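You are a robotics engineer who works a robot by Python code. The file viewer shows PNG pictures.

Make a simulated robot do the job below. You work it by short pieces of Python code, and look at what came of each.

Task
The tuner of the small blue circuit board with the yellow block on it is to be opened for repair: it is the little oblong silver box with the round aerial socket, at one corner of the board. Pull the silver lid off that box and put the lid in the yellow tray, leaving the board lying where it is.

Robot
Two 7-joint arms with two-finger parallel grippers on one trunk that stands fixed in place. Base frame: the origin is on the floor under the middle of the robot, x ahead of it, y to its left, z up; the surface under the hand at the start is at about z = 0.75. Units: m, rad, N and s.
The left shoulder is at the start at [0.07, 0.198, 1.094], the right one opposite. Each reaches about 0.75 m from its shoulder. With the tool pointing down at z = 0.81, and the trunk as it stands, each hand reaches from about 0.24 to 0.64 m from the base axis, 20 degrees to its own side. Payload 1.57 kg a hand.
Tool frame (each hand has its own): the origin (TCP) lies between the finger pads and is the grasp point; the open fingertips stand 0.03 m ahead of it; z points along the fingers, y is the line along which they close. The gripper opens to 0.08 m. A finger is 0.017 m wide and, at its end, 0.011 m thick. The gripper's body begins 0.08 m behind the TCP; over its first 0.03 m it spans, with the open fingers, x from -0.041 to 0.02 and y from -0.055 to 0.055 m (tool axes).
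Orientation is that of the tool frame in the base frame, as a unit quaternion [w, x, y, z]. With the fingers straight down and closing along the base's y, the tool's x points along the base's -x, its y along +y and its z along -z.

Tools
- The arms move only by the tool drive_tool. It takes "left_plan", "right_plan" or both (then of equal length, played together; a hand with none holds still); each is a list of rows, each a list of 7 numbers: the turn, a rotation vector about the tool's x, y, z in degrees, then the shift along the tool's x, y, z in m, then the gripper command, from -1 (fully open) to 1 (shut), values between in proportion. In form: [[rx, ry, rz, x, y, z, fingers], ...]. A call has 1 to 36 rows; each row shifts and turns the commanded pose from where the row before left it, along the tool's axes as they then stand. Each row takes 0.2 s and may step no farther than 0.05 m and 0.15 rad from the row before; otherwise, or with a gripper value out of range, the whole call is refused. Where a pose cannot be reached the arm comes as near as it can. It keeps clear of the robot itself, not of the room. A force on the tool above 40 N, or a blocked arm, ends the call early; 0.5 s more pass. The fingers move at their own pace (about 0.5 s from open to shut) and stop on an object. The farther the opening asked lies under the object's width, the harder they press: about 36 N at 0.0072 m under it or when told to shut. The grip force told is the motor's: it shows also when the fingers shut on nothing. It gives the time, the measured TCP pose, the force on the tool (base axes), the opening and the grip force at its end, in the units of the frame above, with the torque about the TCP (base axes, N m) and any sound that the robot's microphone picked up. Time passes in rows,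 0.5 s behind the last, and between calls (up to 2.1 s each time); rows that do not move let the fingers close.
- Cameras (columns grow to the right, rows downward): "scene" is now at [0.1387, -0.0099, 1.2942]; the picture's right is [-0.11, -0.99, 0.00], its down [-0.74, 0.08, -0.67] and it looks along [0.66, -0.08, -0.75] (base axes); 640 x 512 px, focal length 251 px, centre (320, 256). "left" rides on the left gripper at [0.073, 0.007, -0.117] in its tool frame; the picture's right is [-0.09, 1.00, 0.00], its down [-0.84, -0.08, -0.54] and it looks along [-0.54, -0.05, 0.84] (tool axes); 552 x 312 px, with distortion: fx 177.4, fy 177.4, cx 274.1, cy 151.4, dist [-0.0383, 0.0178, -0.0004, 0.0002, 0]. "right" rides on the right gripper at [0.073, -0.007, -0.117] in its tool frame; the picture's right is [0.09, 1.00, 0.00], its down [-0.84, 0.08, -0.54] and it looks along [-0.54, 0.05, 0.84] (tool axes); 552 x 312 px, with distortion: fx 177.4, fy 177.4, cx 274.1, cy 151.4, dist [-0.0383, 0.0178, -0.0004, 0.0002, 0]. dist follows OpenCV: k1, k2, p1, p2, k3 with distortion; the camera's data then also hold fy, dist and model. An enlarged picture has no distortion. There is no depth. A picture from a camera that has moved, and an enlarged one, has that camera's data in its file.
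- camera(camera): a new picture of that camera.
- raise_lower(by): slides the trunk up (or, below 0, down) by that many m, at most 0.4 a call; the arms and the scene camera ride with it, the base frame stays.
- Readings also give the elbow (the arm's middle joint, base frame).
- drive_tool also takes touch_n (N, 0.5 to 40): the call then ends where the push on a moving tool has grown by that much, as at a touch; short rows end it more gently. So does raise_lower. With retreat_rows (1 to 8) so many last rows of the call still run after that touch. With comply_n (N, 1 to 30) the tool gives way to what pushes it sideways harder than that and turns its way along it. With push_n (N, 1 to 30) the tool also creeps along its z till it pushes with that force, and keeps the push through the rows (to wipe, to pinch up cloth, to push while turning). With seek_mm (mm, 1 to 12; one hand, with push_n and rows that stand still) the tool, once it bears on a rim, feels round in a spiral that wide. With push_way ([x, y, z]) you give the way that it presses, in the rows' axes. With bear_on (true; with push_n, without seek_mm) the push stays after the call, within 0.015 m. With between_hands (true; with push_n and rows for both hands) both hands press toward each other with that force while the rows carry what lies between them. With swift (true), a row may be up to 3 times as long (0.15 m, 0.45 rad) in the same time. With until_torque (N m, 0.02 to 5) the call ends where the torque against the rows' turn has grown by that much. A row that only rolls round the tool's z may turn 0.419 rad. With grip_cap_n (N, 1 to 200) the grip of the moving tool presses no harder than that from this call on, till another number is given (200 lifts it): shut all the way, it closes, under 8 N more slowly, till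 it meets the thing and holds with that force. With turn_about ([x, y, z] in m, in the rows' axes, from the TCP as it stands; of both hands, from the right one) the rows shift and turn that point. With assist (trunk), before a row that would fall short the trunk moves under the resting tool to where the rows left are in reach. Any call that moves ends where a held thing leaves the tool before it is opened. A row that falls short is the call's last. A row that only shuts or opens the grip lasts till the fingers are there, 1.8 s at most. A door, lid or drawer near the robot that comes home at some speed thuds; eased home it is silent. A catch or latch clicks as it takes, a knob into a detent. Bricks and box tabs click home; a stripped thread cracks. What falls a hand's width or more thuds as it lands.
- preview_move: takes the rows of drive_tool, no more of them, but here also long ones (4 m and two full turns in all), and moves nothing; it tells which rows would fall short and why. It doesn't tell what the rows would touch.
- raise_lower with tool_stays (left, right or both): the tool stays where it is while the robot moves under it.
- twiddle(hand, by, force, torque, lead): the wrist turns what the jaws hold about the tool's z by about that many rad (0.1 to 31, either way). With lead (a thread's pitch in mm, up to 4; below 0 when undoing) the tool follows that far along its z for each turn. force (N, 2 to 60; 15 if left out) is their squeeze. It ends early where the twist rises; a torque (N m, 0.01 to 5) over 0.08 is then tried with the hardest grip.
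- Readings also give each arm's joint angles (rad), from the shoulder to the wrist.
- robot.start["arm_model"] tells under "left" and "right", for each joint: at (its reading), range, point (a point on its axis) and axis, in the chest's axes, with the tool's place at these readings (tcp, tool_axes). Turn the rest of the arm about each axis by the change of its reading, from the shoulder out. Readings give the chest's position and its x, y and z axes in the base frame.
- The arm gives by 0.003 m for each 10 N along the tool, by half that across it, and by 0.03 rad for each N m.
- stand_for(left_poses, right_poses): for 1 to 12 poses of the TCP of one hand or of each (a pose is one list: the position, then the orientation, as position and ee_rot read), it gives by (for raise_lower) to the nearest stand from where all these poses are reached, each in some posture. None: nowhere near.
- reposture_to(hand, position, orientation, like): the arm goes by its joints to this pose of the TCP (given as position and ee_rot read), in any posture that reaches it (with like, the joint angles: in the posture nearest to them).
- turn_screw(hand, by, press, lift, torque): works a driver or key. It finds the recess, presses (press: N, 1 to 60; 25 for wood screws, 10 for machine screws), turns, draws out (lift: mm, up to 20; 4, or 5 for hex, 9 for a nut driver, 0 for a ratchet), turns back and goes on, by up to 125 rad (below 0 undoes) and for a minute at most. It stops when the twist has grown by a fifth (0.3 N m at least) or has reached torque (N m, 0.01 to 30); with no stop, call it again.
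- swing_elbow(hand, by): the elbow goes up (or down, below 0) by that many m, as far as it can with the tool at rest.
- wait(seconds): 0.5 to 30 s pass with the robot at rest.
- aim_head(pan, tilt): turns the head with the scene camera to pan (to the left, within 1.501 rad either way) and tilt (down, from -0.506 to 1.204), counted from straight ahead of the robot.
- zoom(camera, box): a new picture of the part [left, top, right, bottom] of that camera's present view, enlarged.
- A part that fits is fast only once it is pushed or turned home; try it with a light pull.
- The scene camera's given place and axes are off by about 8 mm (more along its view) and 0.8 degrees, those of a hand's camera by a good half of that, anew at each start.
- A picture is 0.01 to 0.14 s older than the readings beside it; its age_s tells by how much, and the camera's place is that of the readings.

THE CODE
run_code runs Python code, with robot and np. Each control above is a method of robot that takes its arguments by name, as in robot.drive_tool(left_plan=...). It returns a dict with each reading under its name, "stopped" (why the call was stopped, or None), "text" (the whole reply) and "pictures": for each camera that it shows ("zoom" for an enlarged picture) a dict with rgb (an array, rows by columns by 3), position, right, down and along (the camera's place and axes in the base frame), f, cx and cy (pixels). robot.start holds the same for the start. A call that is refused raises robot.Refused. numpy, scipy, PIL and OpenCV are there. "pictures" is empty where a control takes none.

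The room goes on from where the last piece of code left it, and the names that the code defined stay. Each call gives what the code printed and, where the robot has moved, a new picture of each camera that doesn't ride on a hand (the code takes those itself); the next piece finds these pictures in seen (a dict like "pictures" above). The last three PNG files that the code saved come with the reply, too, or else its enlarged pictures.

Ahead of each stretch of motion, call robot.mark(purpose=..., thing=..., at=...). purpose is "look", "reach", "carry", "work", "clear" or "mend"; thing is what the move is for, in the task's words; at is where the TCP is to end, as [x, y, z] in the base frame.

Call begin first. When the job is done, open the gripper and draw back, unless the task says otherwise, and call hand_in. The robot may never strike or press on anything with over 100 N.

Request:
begin()

```text
The code runs in /workdir/runs/start0.
time: 0.0
left_position: [0.4551, 0.1776, 0.9999]
left_ee_rot: [0.0, 0.0, 1.0, 0.0]
left_wrist_force: [0.3, 0.2, -0.8]
left_torque: [-0.02, -0.01, -0.02]
left_width: 0.0799
left_grip_force: 0.0
left_joint angles: [1.539, 0.803, -1.134, 1.478, -1.635, 1.979, -2.484]
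left_elbow: [0.2628, 0.3617, 1.1004]
right_position: [0.4147, -0.2138, 1.0601]
right_ee_rot: [-0.001, 0.001, 1.0, 0.0]
right_wrist_force: [-0.1, -0.5, -0.2]
right_torque: [0.02, 0.0, 0.0]
right_width: 0.08
right_grip_force: 0.1
right_joint angles: [1.854, 0.976, -1.361, 1.562, -1.401, 2.011, -2.498]
right_elbow: [0.2232, -0.3926, 1.1437]
trunk travel left (down, up): [-0.667, 0.273]
chest position: [0.0029, 0.0001, 1.0938]
chest axes: [[1.0, -0.0002, -0.0028], [0.0002, 1.0, 0.0001], [0.0028, -0.0001, 1.0]]
head pan, tilt: [-0.113, 0.841]
at 0 s; pictures: scene
```

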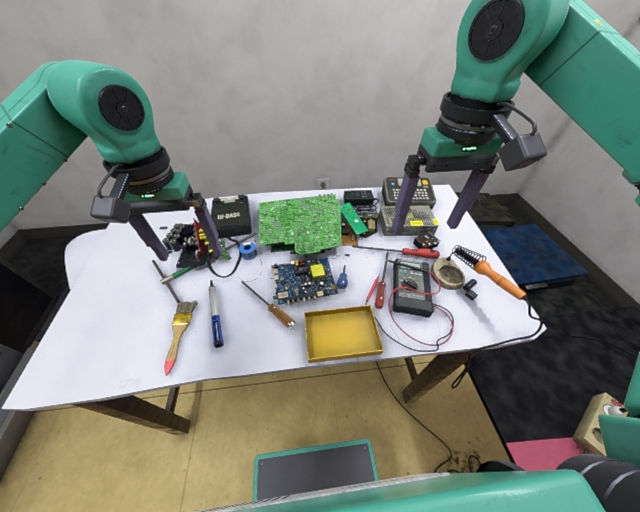

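```python
print(robot.start.keys())
from PIL import Image
def save(p,name,scale=1):
    im=Image.fromarray(p['rgb'].astype(np.uint8))
    if scale!=1: im=im.resize((int(im.width*scale),int(im.height*scale)),Image.LANCZOS)
    im.save(name)
r=robot.zoom(camera="scene",box=[255,235,395,375]); p=r['pictures']['zoom']; save(p,'z1.png')
print({k:v for k,v in p.items() if k!='rgb'},p['rgb'].shape)
zA=p
r=robot.zoom(camera="scene",box=[265,245,345,315]); p=r['pictures']['zoom']; save(p,'z2.png')
print({k:v for k,v in p.items() if k!='rgb'},p['rgb'].shape)
zB=p
print(r['text'])
```

```text
dict_keys(['stopped', 'text', 'time', 'left_position', 'left_ee_rot', 'left_wrist_force', 'left_torque', 'left_width', 'left_grip_force', 'left_joint angles', 'left_elbow', 'right_position', 'right_ee_rot', 'right_wrist_force', 'right_torque', 'right_width', 'right_grip_force', 'right_joint angles', 'right_elbow', 'trunk travel left (down, up)', 'chest position', 'chest axes', 'head pan, tilt', 'pictures', 'arm_model'])
{'position': array([ 0.1387, -0.0099,  1.2942]), 'right': array([-1.128e-01, -9.936e-01,  2.000e-04]), 'down': array([-0.7421,  0.0841, -0.665 ]), 'along': array([ 0.6607, -0.0751, -0.7469]), 'f': 917.3, 'cx': 301.7, 'cy': 76.8, 'age_s': 0.026} (512, 640, 3)
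{'position': array([ 0.1387, -0.0099,  1.2942]), 'right': array([-1.128e-01, -9.936e-01,  2.000e-04]), 'down': array([-0.7421,  0.0841, -0.665 ]), 'along': array([ 0.6607, -0.0751, -0.7469]), 'f': 1834.7, 'cx': 429.7, 'cy': 80.5, 'age_s': 0.026} (512, 640, 3)
7.32 times; it has an f, cx and cy of its own
at 0 s; pictures: z1.png, z2.png
```

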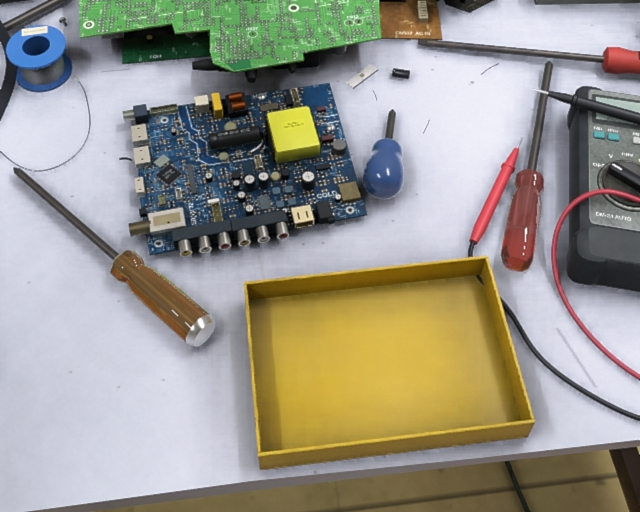

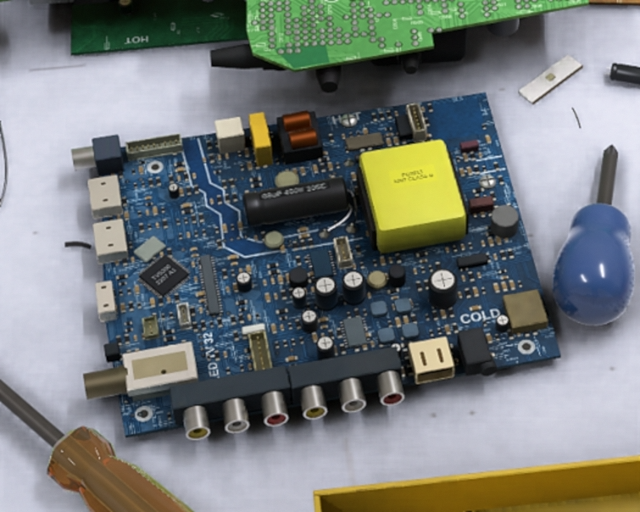

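```python
r=robot.zoom(camera="scene",box=[268,280,308,312]); p=r['pictures']['zoom']; save(p,'z1.png',1.5)
zC=p
print({k:v for k,v in p.items() if k!='rgb'},p['rgb'].shape)
r=robot.camera(camera="left"); p=r['pictures']['left']; save(p,'l.png',2); print({k:v for k,v in p.items() if k!='rgb'},p['rgb'].shape); L0=p
r=robot.camera(camera="right"); p=r['pictures']['right']; save(p,'r.png',2); print({k:v for k,v in p.items() if k!='rgb'},p['rgb'].shape); R0=p
```

```text
{'position': array([ 0.1387, -0.0099,  1.2942]), 'right': array([-1.128e-01, -9.936e-01,  2.000e-04]), 'down': array([-0.7421,  0.0841, -0.665 ]), 'along': array([ 0.6607, -0.0751, -0.7469]), 'f': 4013.3, 'cx': 832.0, 'cy': -384.0, 'age_s': 0.026} (512, 640, 3)
{'position': array([0.3825, 0.1836, 1.1155]), 'right': array([ 8.92e-02,  9.96e-01, -1.00e-04]), 'down': array([ 0.8369, -0.0749,  0.5422]), 'along': array([ 0.5401, -0.0485, -0.8403]), 'f': 177.4, 'cx': 274.1, 'cy': 151.4, 'fy': 177.4, 'dist': array([-0.0383,  0.0178, -0.0004,  0.0002,  0.    ]), 'model': 'radial', 'age_s': 0.031} (312, 552, 3)
{'position': array([ 0.341 , -0.2205,  1.1773]), 'right': array([-0.0907,  0.9959, -0.    ]), 'down': array([0.8376, 0.0764, 0.541 ]), 'along': array([ 0.5387,  0.0492, -0.841 ]), 'f': 177.4, 'cx': 274.1, 'cy': 151.4, 'fy': 177.4, 'dist': array([-0.0383,  0.0178, -0.0004,  0.0002,  0.    ]), 'model': 'radial', 'age_s': 0.033} (312, 552, 3)
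at 0 s; pictures: z1.png, l.png, r.png
```

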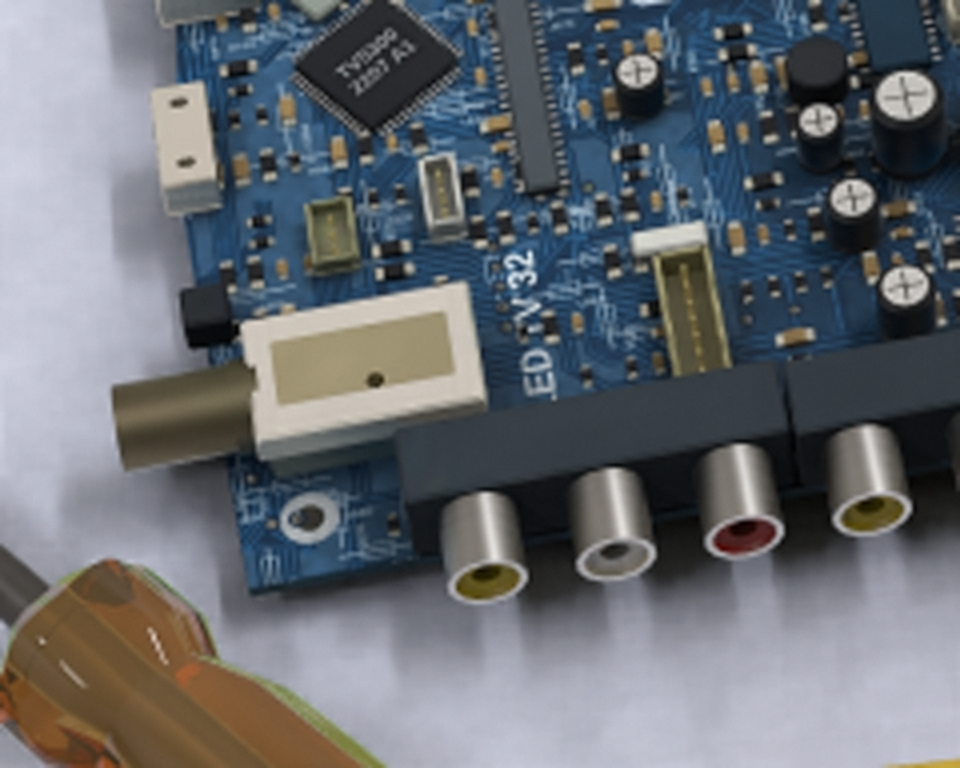

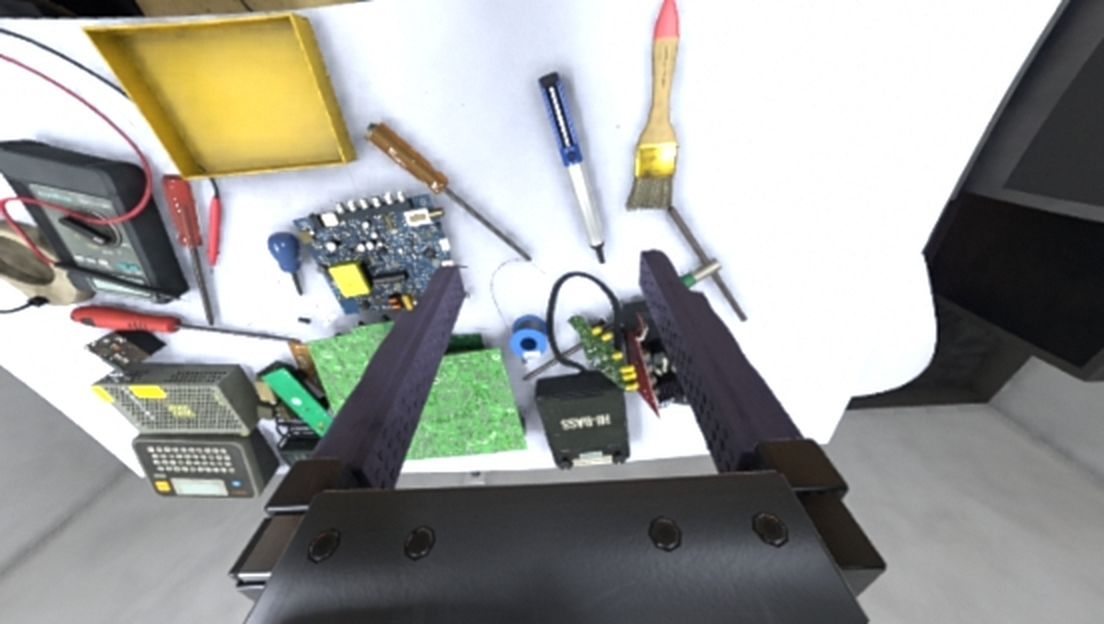

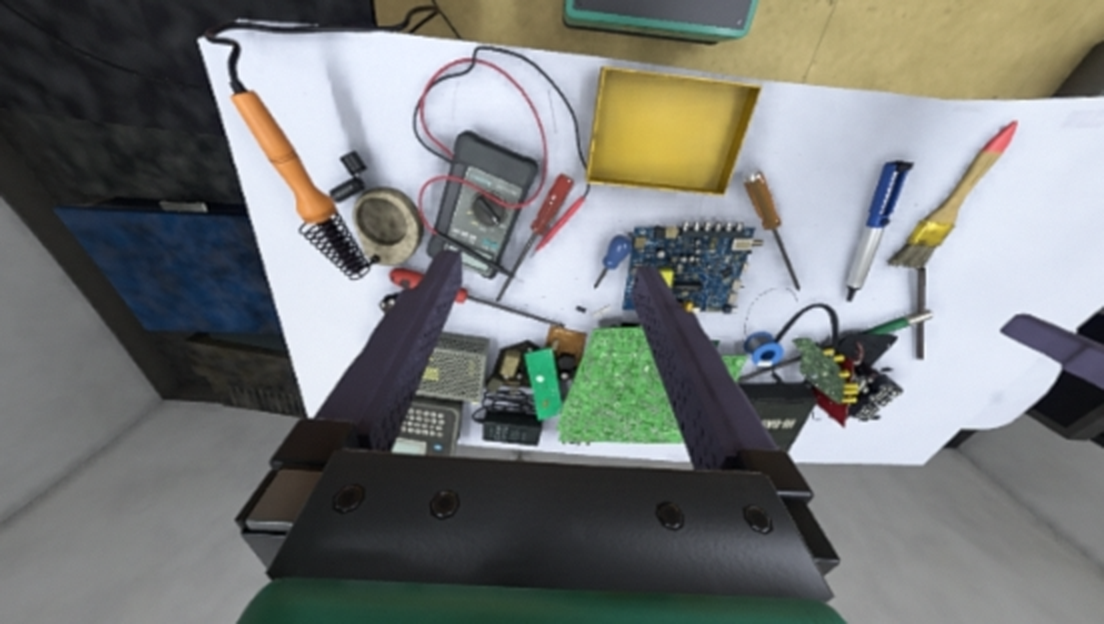

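```python
def info(p): print({k:v for k,v in p.items() if k!='rgb'},p['rgb'].shape)
r=robot.zoom(camera="left",box=[140,85,240,160]); p=r['pictures']['zoom']; save(p,'l.png',2); info(p); zL=p
r=robot.zoom(camera="left",box=[185,92,235,124]); p=r['pictures']['zoom']; save(p,'l2.png',2); info(p); zL2=p
r=robot.zoom(camera="right",box=[300,100,400,162]); p=r['pictures']['zoom']; save(p,'r.png',2); info(p); zR=p
```

```text
{'position': array([0.3825, 0.1836, 1.1155]), 'right': array([ 8.92e-02,  9.96e-01, -1.00e-04]), 'down': array([ 0.8369, -0.0749,  0.5422]), 'along': array([ 0.5401, -0.0485, -0.8403]), 'f': 730.1, 'cx': 627.6, 'cy': 278.3, 'age_s': 0.031} (315, 552, 3)
{'position': array([0.3825, 0.1836, 1.1155]), 'right': array([ 8.92e-02,  9.96e-01, -1.00e-04]), 'down': array([ 0.8369, -0.0749,  0.5422]), 'along': array([ 0.5401, -0.0485, -0.8403]), 'f': 1707.4, 'cx': 898.4, 'cy': 578.5, 'age_s': 0.031} (315, 552, 3)
{'position': array([ 0.341 , -0.2205,  1.1773]), 'right': array([-0.0907,  0.9959, -0.    ]), 'down': array([0.8376, 0.0764, 0.541 ]), 'along': array([ 0.5387,  0.0492, -0.841 ]), 'f': 885.8, 'cx': -108.2, 'cy': 260.4, 'age_s': 0.033} (315, 552, 3)
at 0 s; pictures: l.png, l2.png, r.png
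```

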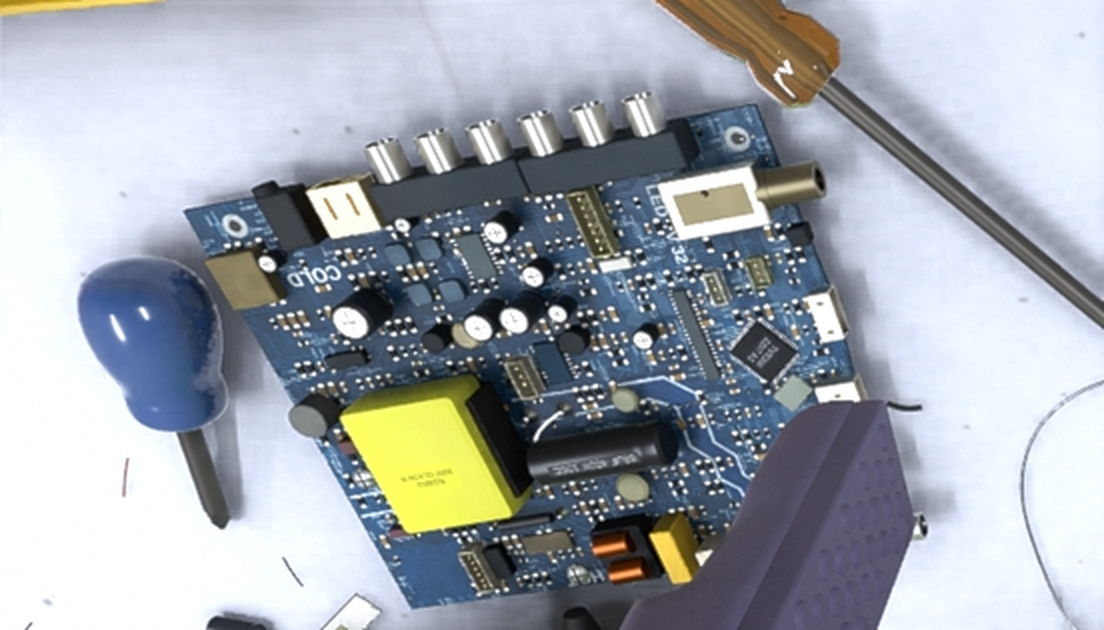

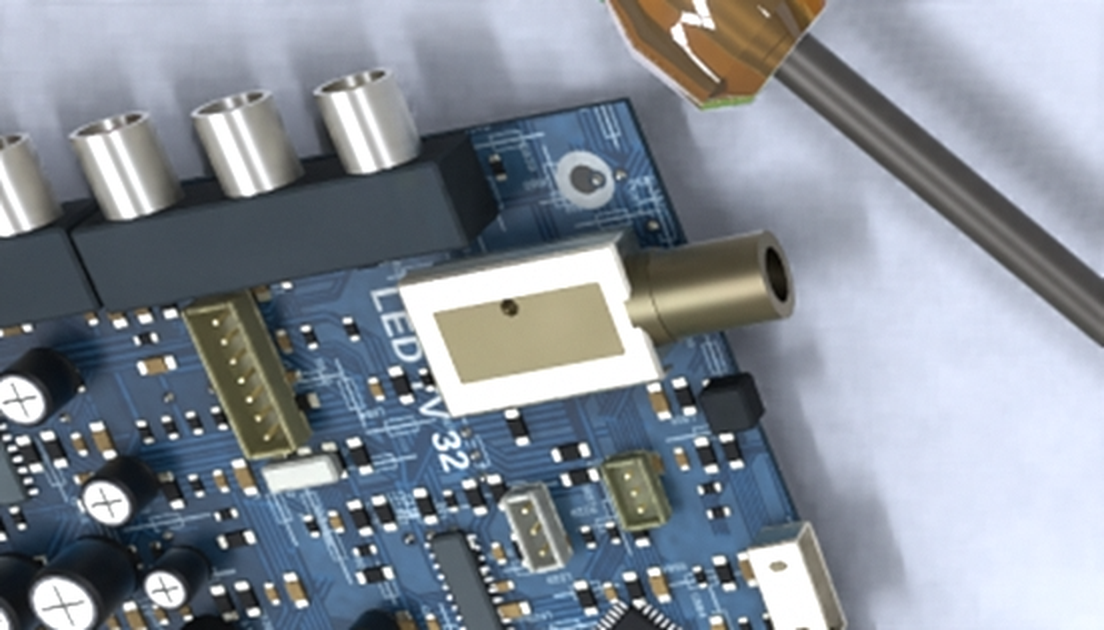

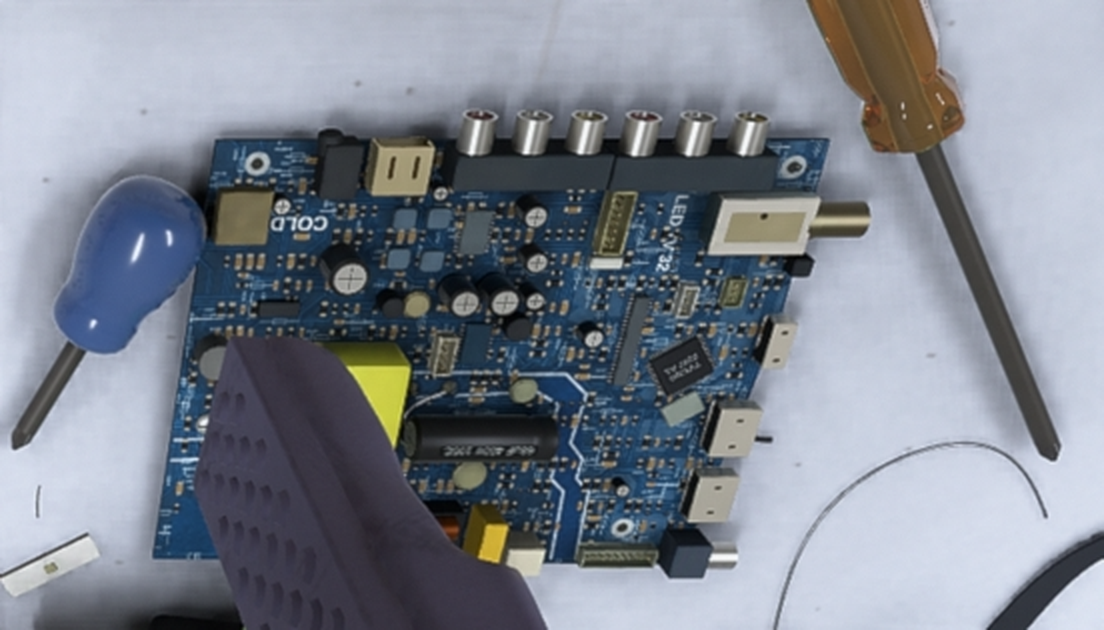

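```python
r=robot.zoom(camera="right",box=[350,108,392,134]); p=r['pictures']['zoom']; save(p,'r.png',2); info(p); zR2=p
def ray(p,u,v,s=1):
    u=(u+0.5)/s-0.5; v=(v+0.5)/s-0.5
    d=np.array(p['along'])+np.array(p['right'])*(u-p['cx'])/p['f']+np.array(p['down'])*(v-p['cy'])/p['f']
    return np.array(p['position']),d/np.linalg.norm(d)
def tri(rays):
    A=np.zeros((3,3));b=np.zeros(3)
    for o,d in rays:
        M=np.eye(3)-np.outer(d,d);A+=M;b+=M@o
    x=np.linalg.solve(A,b)
    return x,[float(np.linalg.norm(np.cross(x-o,d))) for o,d in rays]
def onz(r,z):
    o,d=r; return o+d*(z-o[2])/d[2]
def proj(p,X,s=1):
    d=np.array(X)-np.array(p['position'])
    z=d@np.array(p['along'])
    u=p['cx']+p['f']*(d@np.array(p['right']))/z; v=p['cy']+p['f']*(d@np.array(p['down']))/z
    return np.array([(u+.5)*s-.5,(v+.5)*s-.5])
np.set_printoptions(precision=4,suppress=True)
```

```text
{'position': array([ 0.341 , -0.2205,  1.1773]), 'right': array([-0.0907,  0.9959, -0.    ]), 'down': array([0.8376, 0.0764, 0.541 ]), 'along': array([ 0.5387,  0.0492, -0.841 ]), 'f': 2104.4, 'cx': -887.0, 'cy': 521.7, 'age_s': 0.033} (315, 552, 3)
at 0 s; pictures: r.png
```

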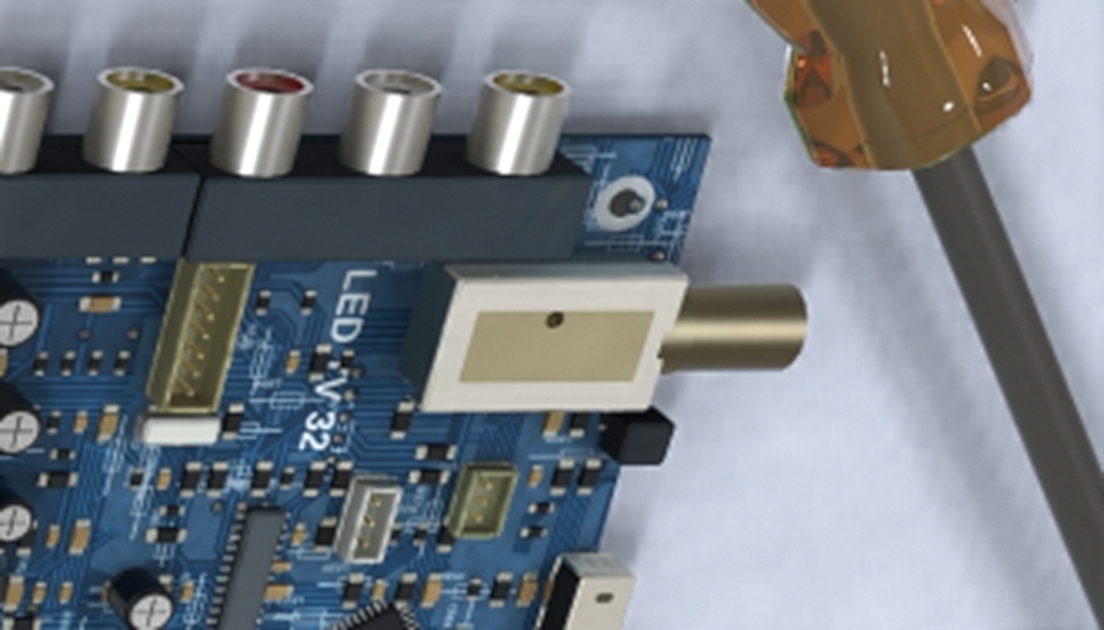

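```python
pts={
'lidFL':((243,322),(660,378),(650,408)),
'lidFR':((467,282),(450,416),(422,409)),
'lidNR':((485,402),(401,284),(457,279)),
'lidNL':((258,445),(615,247),(688,277)),
'dot':((375,379),(509,307),(554,320)),
'bNL':((249,592),(628,98),(709,136)),
'hole':((310,517),(585,180),(624,203)),
'rcaFL':((397,429),(467,243),(572,257)),
'rcaNL':((409,505),(437,165),(590,175)),
'cap':((637,70),(165,588),(149,610)),
'usbdot':((185,162),(778,566),(604,597)),
'smd':((378,275),(517,427),(403,421)),
}
P={}
for k,(a,b,c) in pts.items():
    rs=[ray(zC,*a,1.5),ray(zL2,*b,2),ray(zR2,*c,2)]
    x,e=tri(rs); x2,e2=tri(rs[1:]); P[k]=x2
    print(k,x,np.array(e),x2,np.array(e2))
for a,b in [('lidFL','lidFR'),('lidNL','lidNR'),('lidFL','lidNL'),('lidFR','lidNR')]:
    d=P[a]-P[b]; print(a,b,d,np.linalg.norm(d),np.degrees(np.arctan2(d[1],d[0])))
print(robot.start['arm_model'])
```

```text
lidFL [0.4991 0.0531 0.7637] [0.0037 0.0019 0.003 ] [0.4999 0.0517 0.766 ] [0.0015 0.0015]
lidFR [0.5015 0.0294 0.7634] [0.0037 0.002  0.0031] [0.5022 0.0279 0.7655] [0.0016 0.0016]
lidNR [0.4872 0.0282 0.7623] [0.0037 0.002  0.0031] [0.488  0.0268 0.7645] [0.0016 0.0016]
lidNL [0.4849 0.0518 0.7624] [0.0038 0.0019 0.003 ] [0.4857 0.0504 0.7649] [0.0014 0.0014]
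dot [0.4903 0.0393 0.7636] [0.0036 0.0019 0.0031] [0.4911 0.0378 0.7657] [0.0016 0.0016]
bNL [0.4727 0.0539 0.7532] [0.0034 0.0018 0.0031] [0.4734 0.0525 0.7554] [0.0017 0.0017]
hole [0.4804 0.0474 0.7541] [0.0035 0.0019 0.003 ] [0.4811 0.046  0.7563] [0.0016 0.0016]
rcaFL [0.4829 0.0373 0.7651] [0.0033 0.0017 0.003 ] [0.4836 0.0361 0.7672] [0.0016 0.0016]
rcaNL [0.4746 0.0364 0.764 ] [0.0035 0.0018 0.0029] [0.4754 0.0351 0.7662] [0.0014 0.0014]
cap [0.5158 0.0034 0.7793] [0.0093 0.0062 0.0084] [ 0.5168 -0.002   0.7809] [0.0053 0.0053]
usbdot [0.5225 0.0593 0.7605] [0.004  0.002  0.0031] [0.5232 0.0577 0.7628] [0.0015 0.0015]
smd [0.5064 0.0352 0.7566] [0.0066 0.0039 0.0041] [0.5069 0.0313 0.7574] [0.0016 0.0016]
lidFL lidFR [-0.0024  0.0237  0.0004] 0.02385677634960955 95.71433082607695
lidNL lidNR [-0.0023  0.0237  0.0004] 0.023806580498044797 95.42505063606781
lidFL lidNL [0.0141 0.0012 0.0011] 0.014201759511233146 4.973218366683456
lidFR lidNR [0.0142 0.0012 0.001 ] 0.014317870904247425 4.7811396439976885
{'left': {'at': [1.5399, 0.80303, -1.13499, 1.47777, -1.63572, 1.97885, -2.4843], 'range': [[-1.15192, 2.96706], [-0.40143, 2.56563], [-2.56563, 2.56563], [0.03491, 2.51327], [-2.86234, 2.86234], [-2.00713, 2.00713], [-3.00197, 3.00197]], 'point': [[0.0669, 0.1337, 0.0005], [0.0669, 0.1985, 0.0005], [0.119, 0.2524, -0.001], [0.2588, 0.3608, 0.0068], [0.3425, 0.3312, 0.0417], [0.4481, 0.1771, 0.1192], [0.4484, 0.1771, 0.0642]], 'axis': [[0.0, -1.0, 0.0001], [0.028, 0.0001, 0.9996], [-0.6943, -0.7194, 0.0196], [0.2782, -0.2934, -0.9146], [-0.7254, 0.5601, -0.4002], [0.6103, 0.7922, 0.0026], [-0.0045, 0.0002, 1.0]], 'slides': [False, False, False, False, False, False, False], 'tcp': [0.4491, 0.1771, -0.0908], 'tool_axes': [[-1.0, -0.0009, -0.0045], [-0.0009, 1.0, -0.0002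], [0.0045, -0.0002, -1.0]]}, 'right': {'at': [1.85406, 0.97512, -1.36048, 1.56259, -1.40132, 2.01132, -2.49774], 'range': [[-1.15192, 2.96706], [-0.40143, 2.56563], [-2.56563, 2.56563], [0.03491, 2.51327], [-2.86234, 2.86234], [-2.00713, 2.00713], [-3.00197, 3.00197]], 'point': [[0.0669, -0.1334, 0.0005], [0.0669, -0.1982, 0.0005], [0.1073, -0.2602, 0.0124], [0.2213, -0.3898, 0.052], [0.302, -0.3634, 0.0955], [0.4077, -0.2124, 0.1787], [0.4079, -0.2124, 0.1237]], 'axis': [[0.0, -1.0, 0.0001], [0.2822, -0.0001, -0.9594], [0.5383, -0.8278, 0.1584], [-0.4417, -0.117, 0.8895], [0.7222, 0.5419, 0.4299], [-0.5992, 0.8006, -0.0026], [0.0046, 0.0002, -1.0]], 'slides': [False, False, False, False, False, False, False], 'tcp': [0.4086, -0.2123, -0.0312], 'tool_axes': [[-1.0, 0.0013, -0.0046], [0.0013, 1.0, 0.0002], [0.0046, 0.0002, -1.0]]}}
at 0 s; pictures: none, as the robot has not moved
```

```python
r=robot.zoom(camera="scene",box=[370,80,570,240]); p=r['pictures']['zoom']; save(p,'a.png',1.5); info(p); zHR=p
r=robot.zoom(camera="scene",box=[80,140,250,276]); p=r['pictures']['zoom']; save(p,'b.png',1.5); info(p); zHL=p
r=robot.zoom(camera="left",box=[190,100,370,202]); p=r['pictures']['zoom']; save(p,'c.png',2); info(p); zLf=p
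```

```text
{'position': array([ 0.1387, -0.0099,  1.2942]), 'right': array([-0.1128, -0.9936,  0.0002]), 'down': array([-0.7421,  0.0841, -0.665 ]), 'along': array([ 0.6607, -0.0751, -0.7469]), 'f': 802.7, 'cx': -160.0, 'cy': 563.2, 'age_s': 0.026} (512, 640, 3)
{'position': array([ 0.1387, -0.0099,  1.2942]), 'right': array([-0.1128, -0.9936,  0.0002]), 'down': array([-0.7421,  0.0841, -0.665 ]), 'along': array([ 0.6607, -0.0751, -0.7469]), 'f': 944.3, 'cx': 903.5, 'cy': 436.7, 'age_s': 0.026} (512, 640, 3)
{'position': array([0.3825, 0.1836, 1.1155]), 'right': array([ 0.0892,  0.996 , -0.0001]), 'down': array([ 0.8369, -0.0749,  0.5422]), 'along': array([ 0.5401, -0.0485, -0.8403]), 'f': 537.9, 'cx': 257.7, 'cy': 158.3, 'age_s': 0.031} (315, 552, 3)
at 0 s; pictures: a.png, b.png, c.png
```

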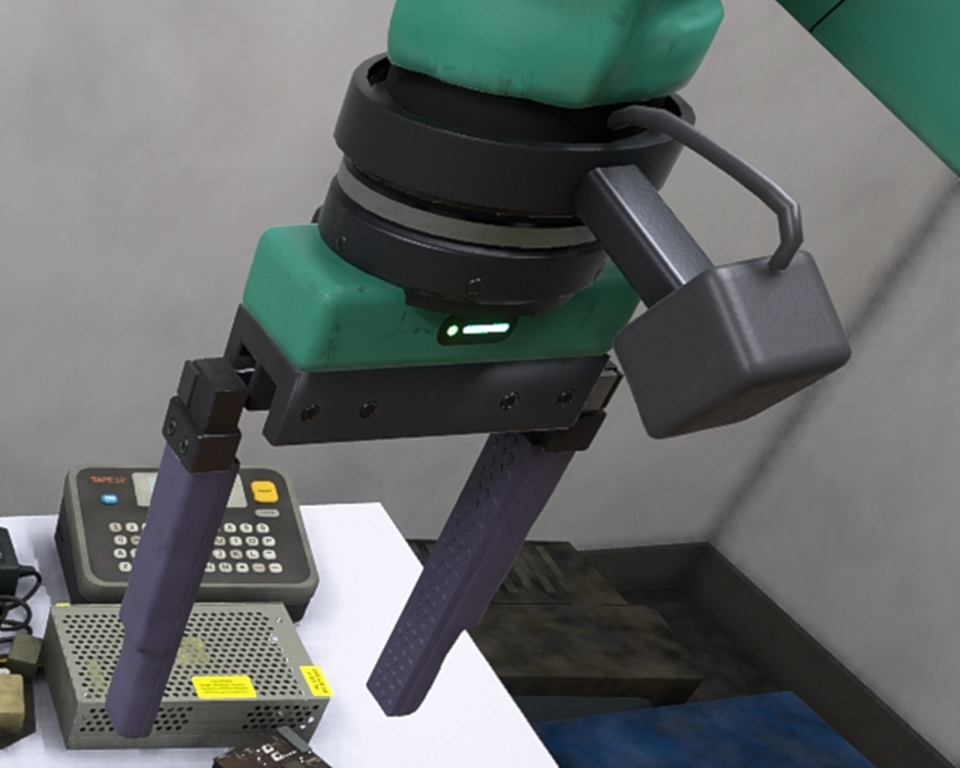

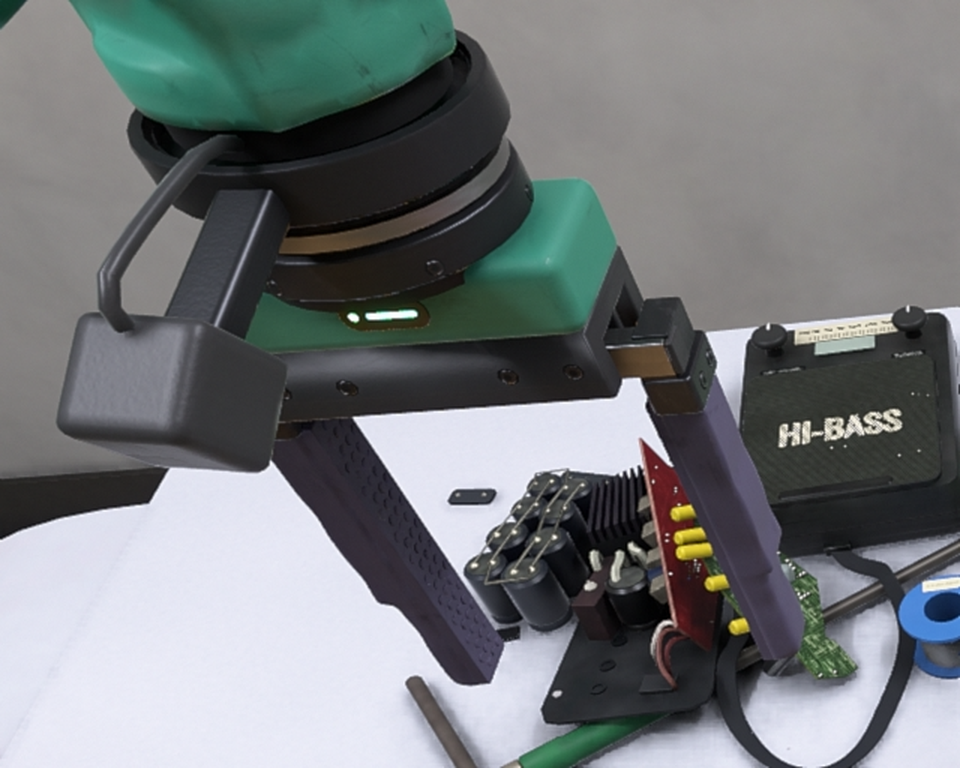

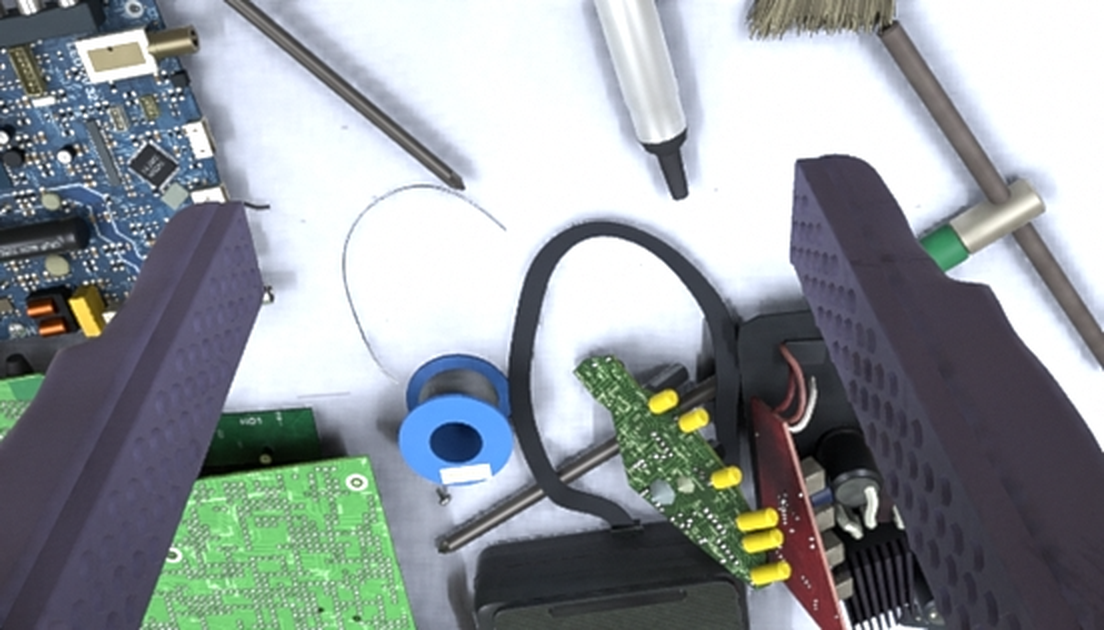

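```python
from scipy.spatial.transform import Rotation as Rot
def Rq(q): return Rot.from_quat([q[1],q[2],q[3],q[0]]).as_matrix()
def qR(R):
    q=Rot.from_matrix(R).as_quat(); return [float(q[3]),float(q[0]),float(q[1]),float(q[2])]
S=robot.start
pL=np.array(S['left_position']);RL=Rq(S['left_ee_rot']);pR=np.array(S['right_position']);RR=Rq(S['right_ee_rot'])
for sy in(-1,1):
  for sx in (1,-1):
    X=np.array([sx*.0085,sy*.04,.03])
    print(sy,sx,'leftcam',proj(zLf,pL+RL@X,2),'sceneL',proj(zHL,pL+RL@X,1.5),'sceneR',proj(zHR,pR+RR@X,1.5))
for uv,sy in [((244,203),-1),((264,290),-1),((797,160),1),((790,261),1)]:
    o,d=ray(zLf,*uv,2); o=RL.T@(o-pL); d=RL.T@d
    print(uv,'on y',o+d*(sy*.04-o[1])/d[1],'on z',o+d*(.03-o[2])/d[2])
r=robot.zoom(camera="right",box=[190,100,370,202]); p=r['pictures']['zoom']; save(p,'c.png',2); info(p); zRf=p
# yellow block top corners
for k,a,b in [('NL',(376,229),(459,398)),('NR',(466,216),(342,416)),('FR',(446,139),(410,532)),('FL',(360,153),(520,515))]:
    print(k,tri([ray(zB,*a),ray(zL,*b,2)]))
for k,a,b,c in [('bNR',(560,357),(183,210),(217,139)),('bFR',(486,93),(412,608),(152,558)),('bNL',(125,436),(756,104),(830,139))]:
    print(k,tri([ray(zB,*a),ray(zL,*b,2)]),tri([ray(zR,*c,2),ray(zL,*b,2)]))
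print('dot',tri([ray(zC,375,379,1.5),ray(zL2,509,307,2)]))
```

```text
-1 1 leftcam [245.0312 169.4224] sceneL [764.3988 653.9039] sceneR [411.4221 712.1105]
-1 -1 leftcam [269.4899 268.3747] sceneL [773.1986 613.8552] sceneR [387.6275 678.2309]
1 1 leftcam [790.1591 124.2304] sceneL [493.3958 676.1211] sceneR [173.5621 730.6799]
1 -1 leftcam [784.7681 228.039 ] sceneL [509.237  634.9579] sceneR [156.1509 695.7713]
(244, 203) on y [ 0.0051 -0.04    0.0257] on z [ 0.0031 -0.0414  0.03  ]
(264, 290) on y [-0.0093 -0.04    0.0248] on z [-0.0123 -0.0417  0.03  ]
(797, 160) on y [0.0052 0.04   0.0248] on z [0.0027 0.0413 0.03  ]
(790, 261) on y [-0.0118  0.04    0.0256] on z [-0.0144  0.0411  0.03  ]
{'position': array([ 0.341 , -0.2205,  1.1773]), 'right': array([-0.0907,  0.9959, -0.    ]), 'down': array([0.8376, 0.0764, 0.541 ]), 'along': array([ 0.5387,  0.0492, -0.841 ]), 'f': 537.9, 'cx': 257.7, 'cy': 158.3, 'age_s': 0.033} (315, 552, 3)
NL (array([ 0.5323, -0.036 ,  0.7751]), [0.0017628184746194453, 0.0017628184746195717])
NR (array([ 0.5346, -0.0684,  0.775 ]), [0.0018237209852233482, 0.0018237209852234523])
FR (array([ 0.5709, -0.0655,  0.7747]), [0.0016479518901051464, 0.0016479518901049513])
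FL (array([ 0.5682, -0.0334,  0.7746]), [0.0018517302908408024, 0.0018517302908409485])
bNR (array([ 0.482 , -0.0948,  0.7596]), [0.0018901535376814205, 0.0018901535376814058]) (array([ 0.4865, -0.0993,  0.7566]), [0.001871196501370461, 0.0018711965013705207])
bFR (array([ 0.6035, -0.085 ,  0.7614]), [0.0019139936226541135, 0.0019139936226540105]) (array([ 0.6105, -0.0904,  0.7574]), [0.0019465939592192706, 0.001946593959219297])
bNL (array([0.47  , 0.0544, 0.7557]), [0.001998013643747419, 0.0019980136437475083]) (array([0.4734, 0.0527, 0.7555]), [0.001621090530552211, 0.0016210905305521154])
dot (array([0.4872, 0.0401, 0.7667]), [0.002206576869790921, 0.0022065768697908995])
at 0 s; pictures: c.png
```

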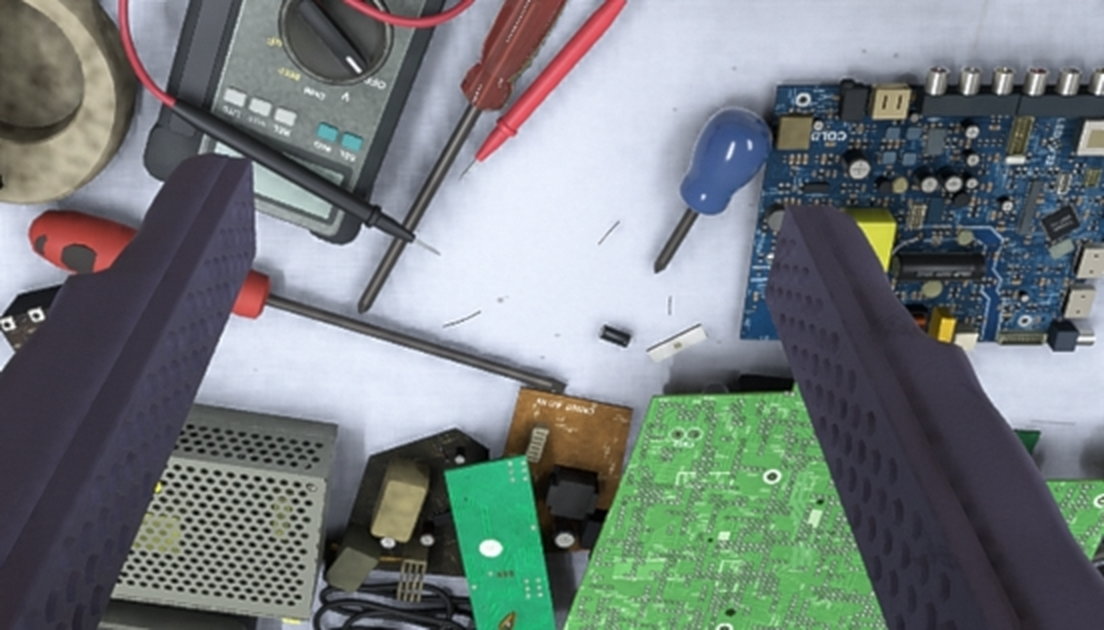

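```python
from scipy.spatial import cKDTree
from scipy.spatial.transform import Slerp
Rdown=np.diag([-1.,1,-1])
def Rz(a): return Rot.from_euler('z',a,degrees=True).as_matrix()
def Rx(a): return Rot.from_euler('x',a,degrees=True).as_matrix()
def Ry(a): return Rot.from_euler('y',a,degrees=True).as_matrix()
def gcmd(w): return float(np.clip(1-2*w/0.08,-1,1))
def rows_from(p0,R0,poses,gs):
    rows=[];p=np.array(p0);R=R0
    for (pn,Rn),g in zip(poses,gs):
        rows.append([*map(float,np.degrees(Rot.from_matrix(R.T@Rn).as_rotvec())),*map(float,R.T@(pn-p)),float(g)])
        p,R=pn,Rn
    return rows
def ease(n):
    t=np.arange(1,n+1)/n; return t*t*(3-2*t)
def line(p0,R0,p1,R1,n,ctrl=None):
    sl=Slerp([0,1],Rot.from_matrix([R0,R1]));out=[]
    p0=np.array(p0);p1=np.array(p1)
    c=(p0+p1)/2 if ctrl is None else np.array(ctrl)
    for s in ease(n): out.append(((1-s)**2*p0+2*s*(1-s)*c+s*s*p1,sl(min(s,1)).as_matrix()))
    return out
def box(x,y,z,st=.005):
    g=np.meshgrid(*[np.linspace(a,b,max(2,int((b-a)/st)+1)) for a,b in (x,y,z)]); return np.stack([k.ravel() for k in g],1)
def hand(w,side):
    c=box((-.05,.05),(-.05,.05),(-.26,-.12)); c=c[np.hypot(c[:,0],c[:,1])<=.048]
    return np.vstack([box((-.012,.009),(-w/2-.018,w/2+.018),(-.08,.03)),box((-.041,.02),(-.052,.052),(-.125,-.08)),c,box((.058,.108),(side*.008-.02,side*.008+.02),(-.16,-.105))])
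def clear(a,b,wl=.03,wr=0):
    A=hand(wl,1)@a[1].T+a[0];B=hand(wr,-1)@b[1].T+b[0]
    return cKDTree(A).query(B)[0].min(),B[:,2].min()
RLg=Rz(95.3)@Rdown
print(RLg)
for yaw in (0,-15,15):
  for a in (30,35,40,45):
    RRg=Rx(a)@Rz(yaw)@Rdown
    tcp=np.array([.545,-.044,.774])-RRg@np.array([0,-.009,.03])
    print(yaw,a,tcp,RRg[:,2],clear((np.array([.492,.044,.792]),RLg),(tcp,RRg)))
RRg=Rz(5.3)@Rx(42)@Rdown
tcpR=np.array([.545,-.044,.774])-RRg@np.array([0,-.009,.03])
n=18
pl=line(pL,RL,[.491,.046,.825],RLg,n,ctrl=[.488,.06,.92]); pr=line(pR,RR,tcpR+[0,-.005,.025],RRg,n,ctrl=[.53,-.12,.93])
print([round(clear(a,b)[0],3) for a,b in zip(pl,pr)])
rl=rows_from(pL,RL,pl,-1+(gcmd(.026)+1)*ease(n)); rr=rows_from(pR,RR,pr,-1+2*ease(n))
print(robot.preview_move(left_plan=rl,right_plan=rr)['text'])
```

```text
[[ 0.0924 -0.9957  0.    ]
 [-0.9957 -0.0924  0.    ]
 [ 0.      0.     -1.    ]]
0 30 [ 0.545  -0.0512  0.8045] [ 0.     0.5   -0.866] (np.float64(0.011091888104396992), np.float64(0.7695))
0 35 [ 0.545  -0.0538  0.8037] [ 0.      0.5736 -0.8192] (np.float64(0.011087366150651838), np.float64(0.7688378120728405))
0 40 [ 0.545  -0.0564  0.8028] [ 0.      0.6428 -0.766 ] (np.float64(0.012396324816137862), np.float64(0.7682149115128212))
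0 45 [ 0.545  -0.0588  0.8016] [ 0.      0.7071 -0.7071] (np.float64(0.019749553385848804), np.float64(0.7676360389693211))
-15 30 [ 0.5473 -0.0515  0.8043] [ 0.     0.5   -0.866] (np.float64(0.00991016156224379), np.float64(0.7681004195110841))
-15 35 [ 0.5473 -0.0541  0.8036] [ 0.      0.5736 -0.8192] (np.float64(0.021604969428167198), np.float64(0.7672322792944029))
-15 40 [ 0.5473 -0.0566  0.8026] [ 0.      0.6428 -0.766 ] (np.float64(0.027134485524299666), np.float64(0.7664156455187529))
-15 45 [ 0.5473 -0.0591  0.8014] [ 0.      0.7071 -0.7071] (np.float64(0.030911243460837477), np.float64(0.7656567332602634))
15 30 [ 0.5427 -0.0515  0.8043] [ 0.     0.5   -0.866] (np.float64(0.001790939058277698), np.float64(0.7684886480787378))
15 35 [ 0.5427 -0.0541  0.8036] [ 0.      0.5736 -0.8192] (np.float64(0.0016390004802070593), np.float64(0.7676776368110519))
15 40 [ 0.5427 -0.0566  0.8026] [ 0.      0.6428 -0.766 ] (np.float64(0.01067298266252669), np.float64(0.7669147425447812))
15 45 [ 0.5427 -0.0591  0.8014] [ 0.      0.7071 -0.7071] (np.float64(0.021022675995869194), np.float64(0.76620577136594))
[np.float64(0.284), np.float64(0.274), np.float64(0.259), np.float64(0.241), np.float64(0.22), np.float64(0.199), np.float64(0.179), np.float64(0.154), np.float64(0.128), np.float64(0.105), np.float64(0.085), np.float64(0.068), np.float64(0.054), np.float64(0.043), np.float64(0.035), np.float64(0.029), np.float64(0.026), np.float64(0.025)]
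right hand would fall short: row 15, 16, 17 (row 15: joint 7 at its end (1 is at the shoulder); short by 0.004 m and 0.017 rad; another posture of the arm reaches the last pose; with assist the robot looks for a place from which the rows are in reach)
at 0 s; pictures: scene
```

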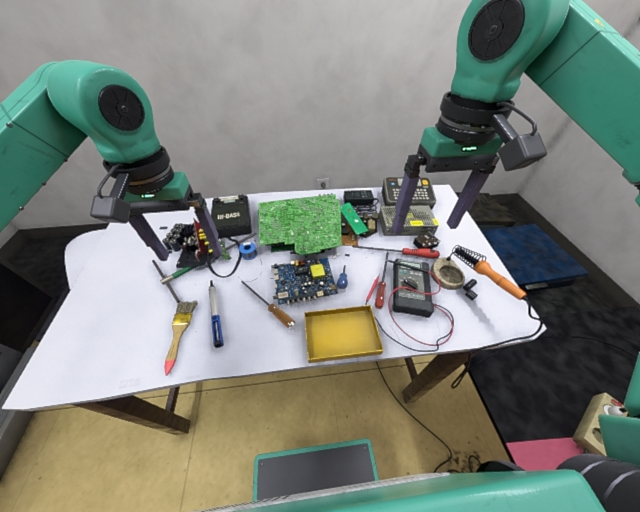

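```python
for az,yaw,a in [(0,-15,42),(0,-22,42),(5,-20,42),(10,-25,42),(5,-30,45),(10,-20,40),(15,-25,38)]:
    RRg=Rz(az)@Rx(a)@Rz(yaw)@Rdown
    tcpR=np.array([.547,-.046,.774])-RRg@np.array([-.005,-.009,.03])
    pr=line(pR,RR,tcpR+[0,0,.025],RRg,n,ctrl=[.53,-.12,.93])
    rr=rows_from(pR,RR,pr+[(tcpR,RRg)],list(-1+2*ease(n))+[1])
    rl=rows_from(pL,RL,pl+[(np.array([.492,.044,.79]),RLg)],list(-1+(gcmd(.026)+1)*ease(n))+[.35])
    print(az,yaw,a,tcpR,clear((np.array([.492,.044,.792]),RLg),(tcpR,RRg))[0],clear(pl[-1],pr[-1])[0],robot.preview_move(left_plan=rl,right_plan=rr)['text'])
```

```text
0 -15 42 [ 0.5445 -0.0587  0.803 ] 0.026280683416399046 0.0283444847410076 every row is in reach
0 -22 42 [ 0.5457 -0.0585  0.8031] 0.03016125475189076 0.03186357982954328 every row is in reach
5 -20 42 [ 0.5465 -0.0586  0.8031] 0.03343100764516594 0.035543847427595705 every row is in reach
10 -25 42 [ 0.5484 -0.0584  0.8032] 0.03767968876214665 0.039559296690305334 every row is in reach
5 -30 45 [ 0.5484 -0.0599  0.8025] 0.031731536388319825 0.03340747988001956 every row is in reach
10 -20 40 [ 0.5474 -0.0576  0.8035] 0.033852819884919276 0.03577725641833656 every row is in reach
15 -25 38 [ 0.549  -0.0562  0.804 ] 0.03432950499985962 0.03615748771067712 every row is in reach
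at 0 s; pictures: scene
```

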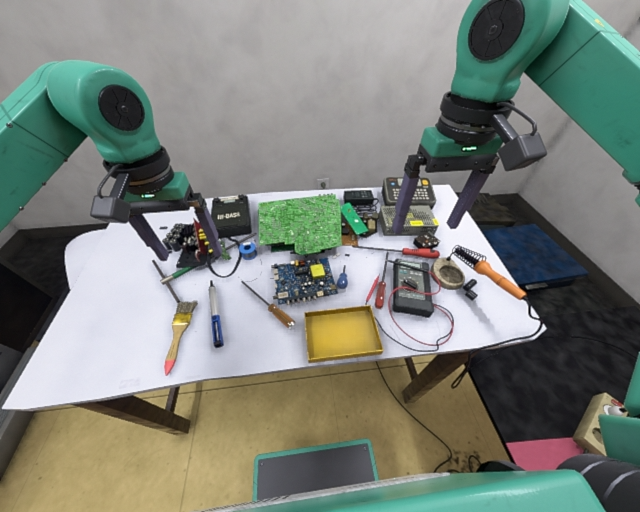

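```python
def Z(cam,b): return robot.zoom(camera=cam,box=[int(round(x)) for x in b])['pictures']['zoom']
ex0={'scene':[Z('scene',b) for b in ([290,295,390,375],[190,255,290,335])],'left':[Z('left',b) for b in ([30,0,200,96],[170,30,340,126],[215,110,365,195])],'right':[Z('right',b) for b in ([275,25,410,101],[370,65,500,160])]}
RRg=Rz(10)@Rx(40)@Rz(-20)@Rdown
tcpR=np.array([.549,-.047,.774])-RRg@np.array([-.008,-.009,.03])
pl=line(pL,RL,[.491,.046,.822],RLg,n,ctrl=[.488,.06,.92]); pr=line(pR,RR,tcpR+[0,0,.02],RRg,n,ctrl=[.53,-.12,.93])
rl=rows_from(pL,RL,pl,-1+(gcmd(.024)+1)*ease(n)); rr=rows_from(pR,RR,pr,-1+2*ease(n))
robot.mark(purpose="reach",thing="silver lid of the tuner (left hand), blue circuit board to hold down (right hand)",at=[.491,.046,.822])
r1=robot.drive_tool(left_plan=rl,right_plan=rr); print(r1['text']); print(pl[-1][0],qR(RLg),pr[-1][0],qR(RRg))
L1=robot.camera(camera="left")['pictures']['left'];R1=robot.camera(camera="right")['pictures']['right']
save(L1,'l.png',2);save(R1,'r.png',2)
```

```text
time: 4.8
left_position: [0.49, 0.0443, 0.8225]
left_ee_rot: [-0.002, 0.739, -0.673, -0.002]
left_wrist_force: [0.3, 0.4, -0.3]
left_torque: [0.01, 0.01, 0.01]
left_width: 0.0239
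left_grip_force: 0.0
left_joint angles: [1.381, 0.391, -1.461, 1.187, -1.751, 1.541, -0.689]
left_elbow: [0.3106, 0.2688, 1.0496]
right_position: [0.5461, -0.0569, 0.825]
right_ee_rot: [-0.088, 0.082, 0.937, 0.328]
right_wrist_force: [-0.1, -0.2, 1.0]
right_torque: [-0.02, 0.01, 0.03]
right_width: 0.0
right_grip_force: 28.5
right_joint angles: [1.227, 0.449, -1.381, 0.73, -1.094, 1.346, -2.85]
right_elbow: [0.2975, -0.2797, 1.0126]
left joints allow a turn about the tool's z of: [2.269, -3.665]
right joints allow a turn about the tool's z of: [5.934, 0.0]
trunk travel left (down, up): [-0.667, 0.273]
chest position: [0.0033, -0.0006, 1.0904]
chest axes: [[1.0, 0.0, -0.0034], [0.0, 1.0, 0.0003], [0.0034, -0.0003, 1.0]]
head pan, tilt: [-0.113, 0.841]
[0.491 0.046 0.822] [0.0, 0.7390434992091336, -0.6736577070565728, 0.0] [ 0.5465 -0.0583  0.8242] [-0.08852132690137685, 0.08189960831908935, 0.9361168066628591, 0.3303660895493521]
at 5 s; pictures: scene, l.png, r.png
```

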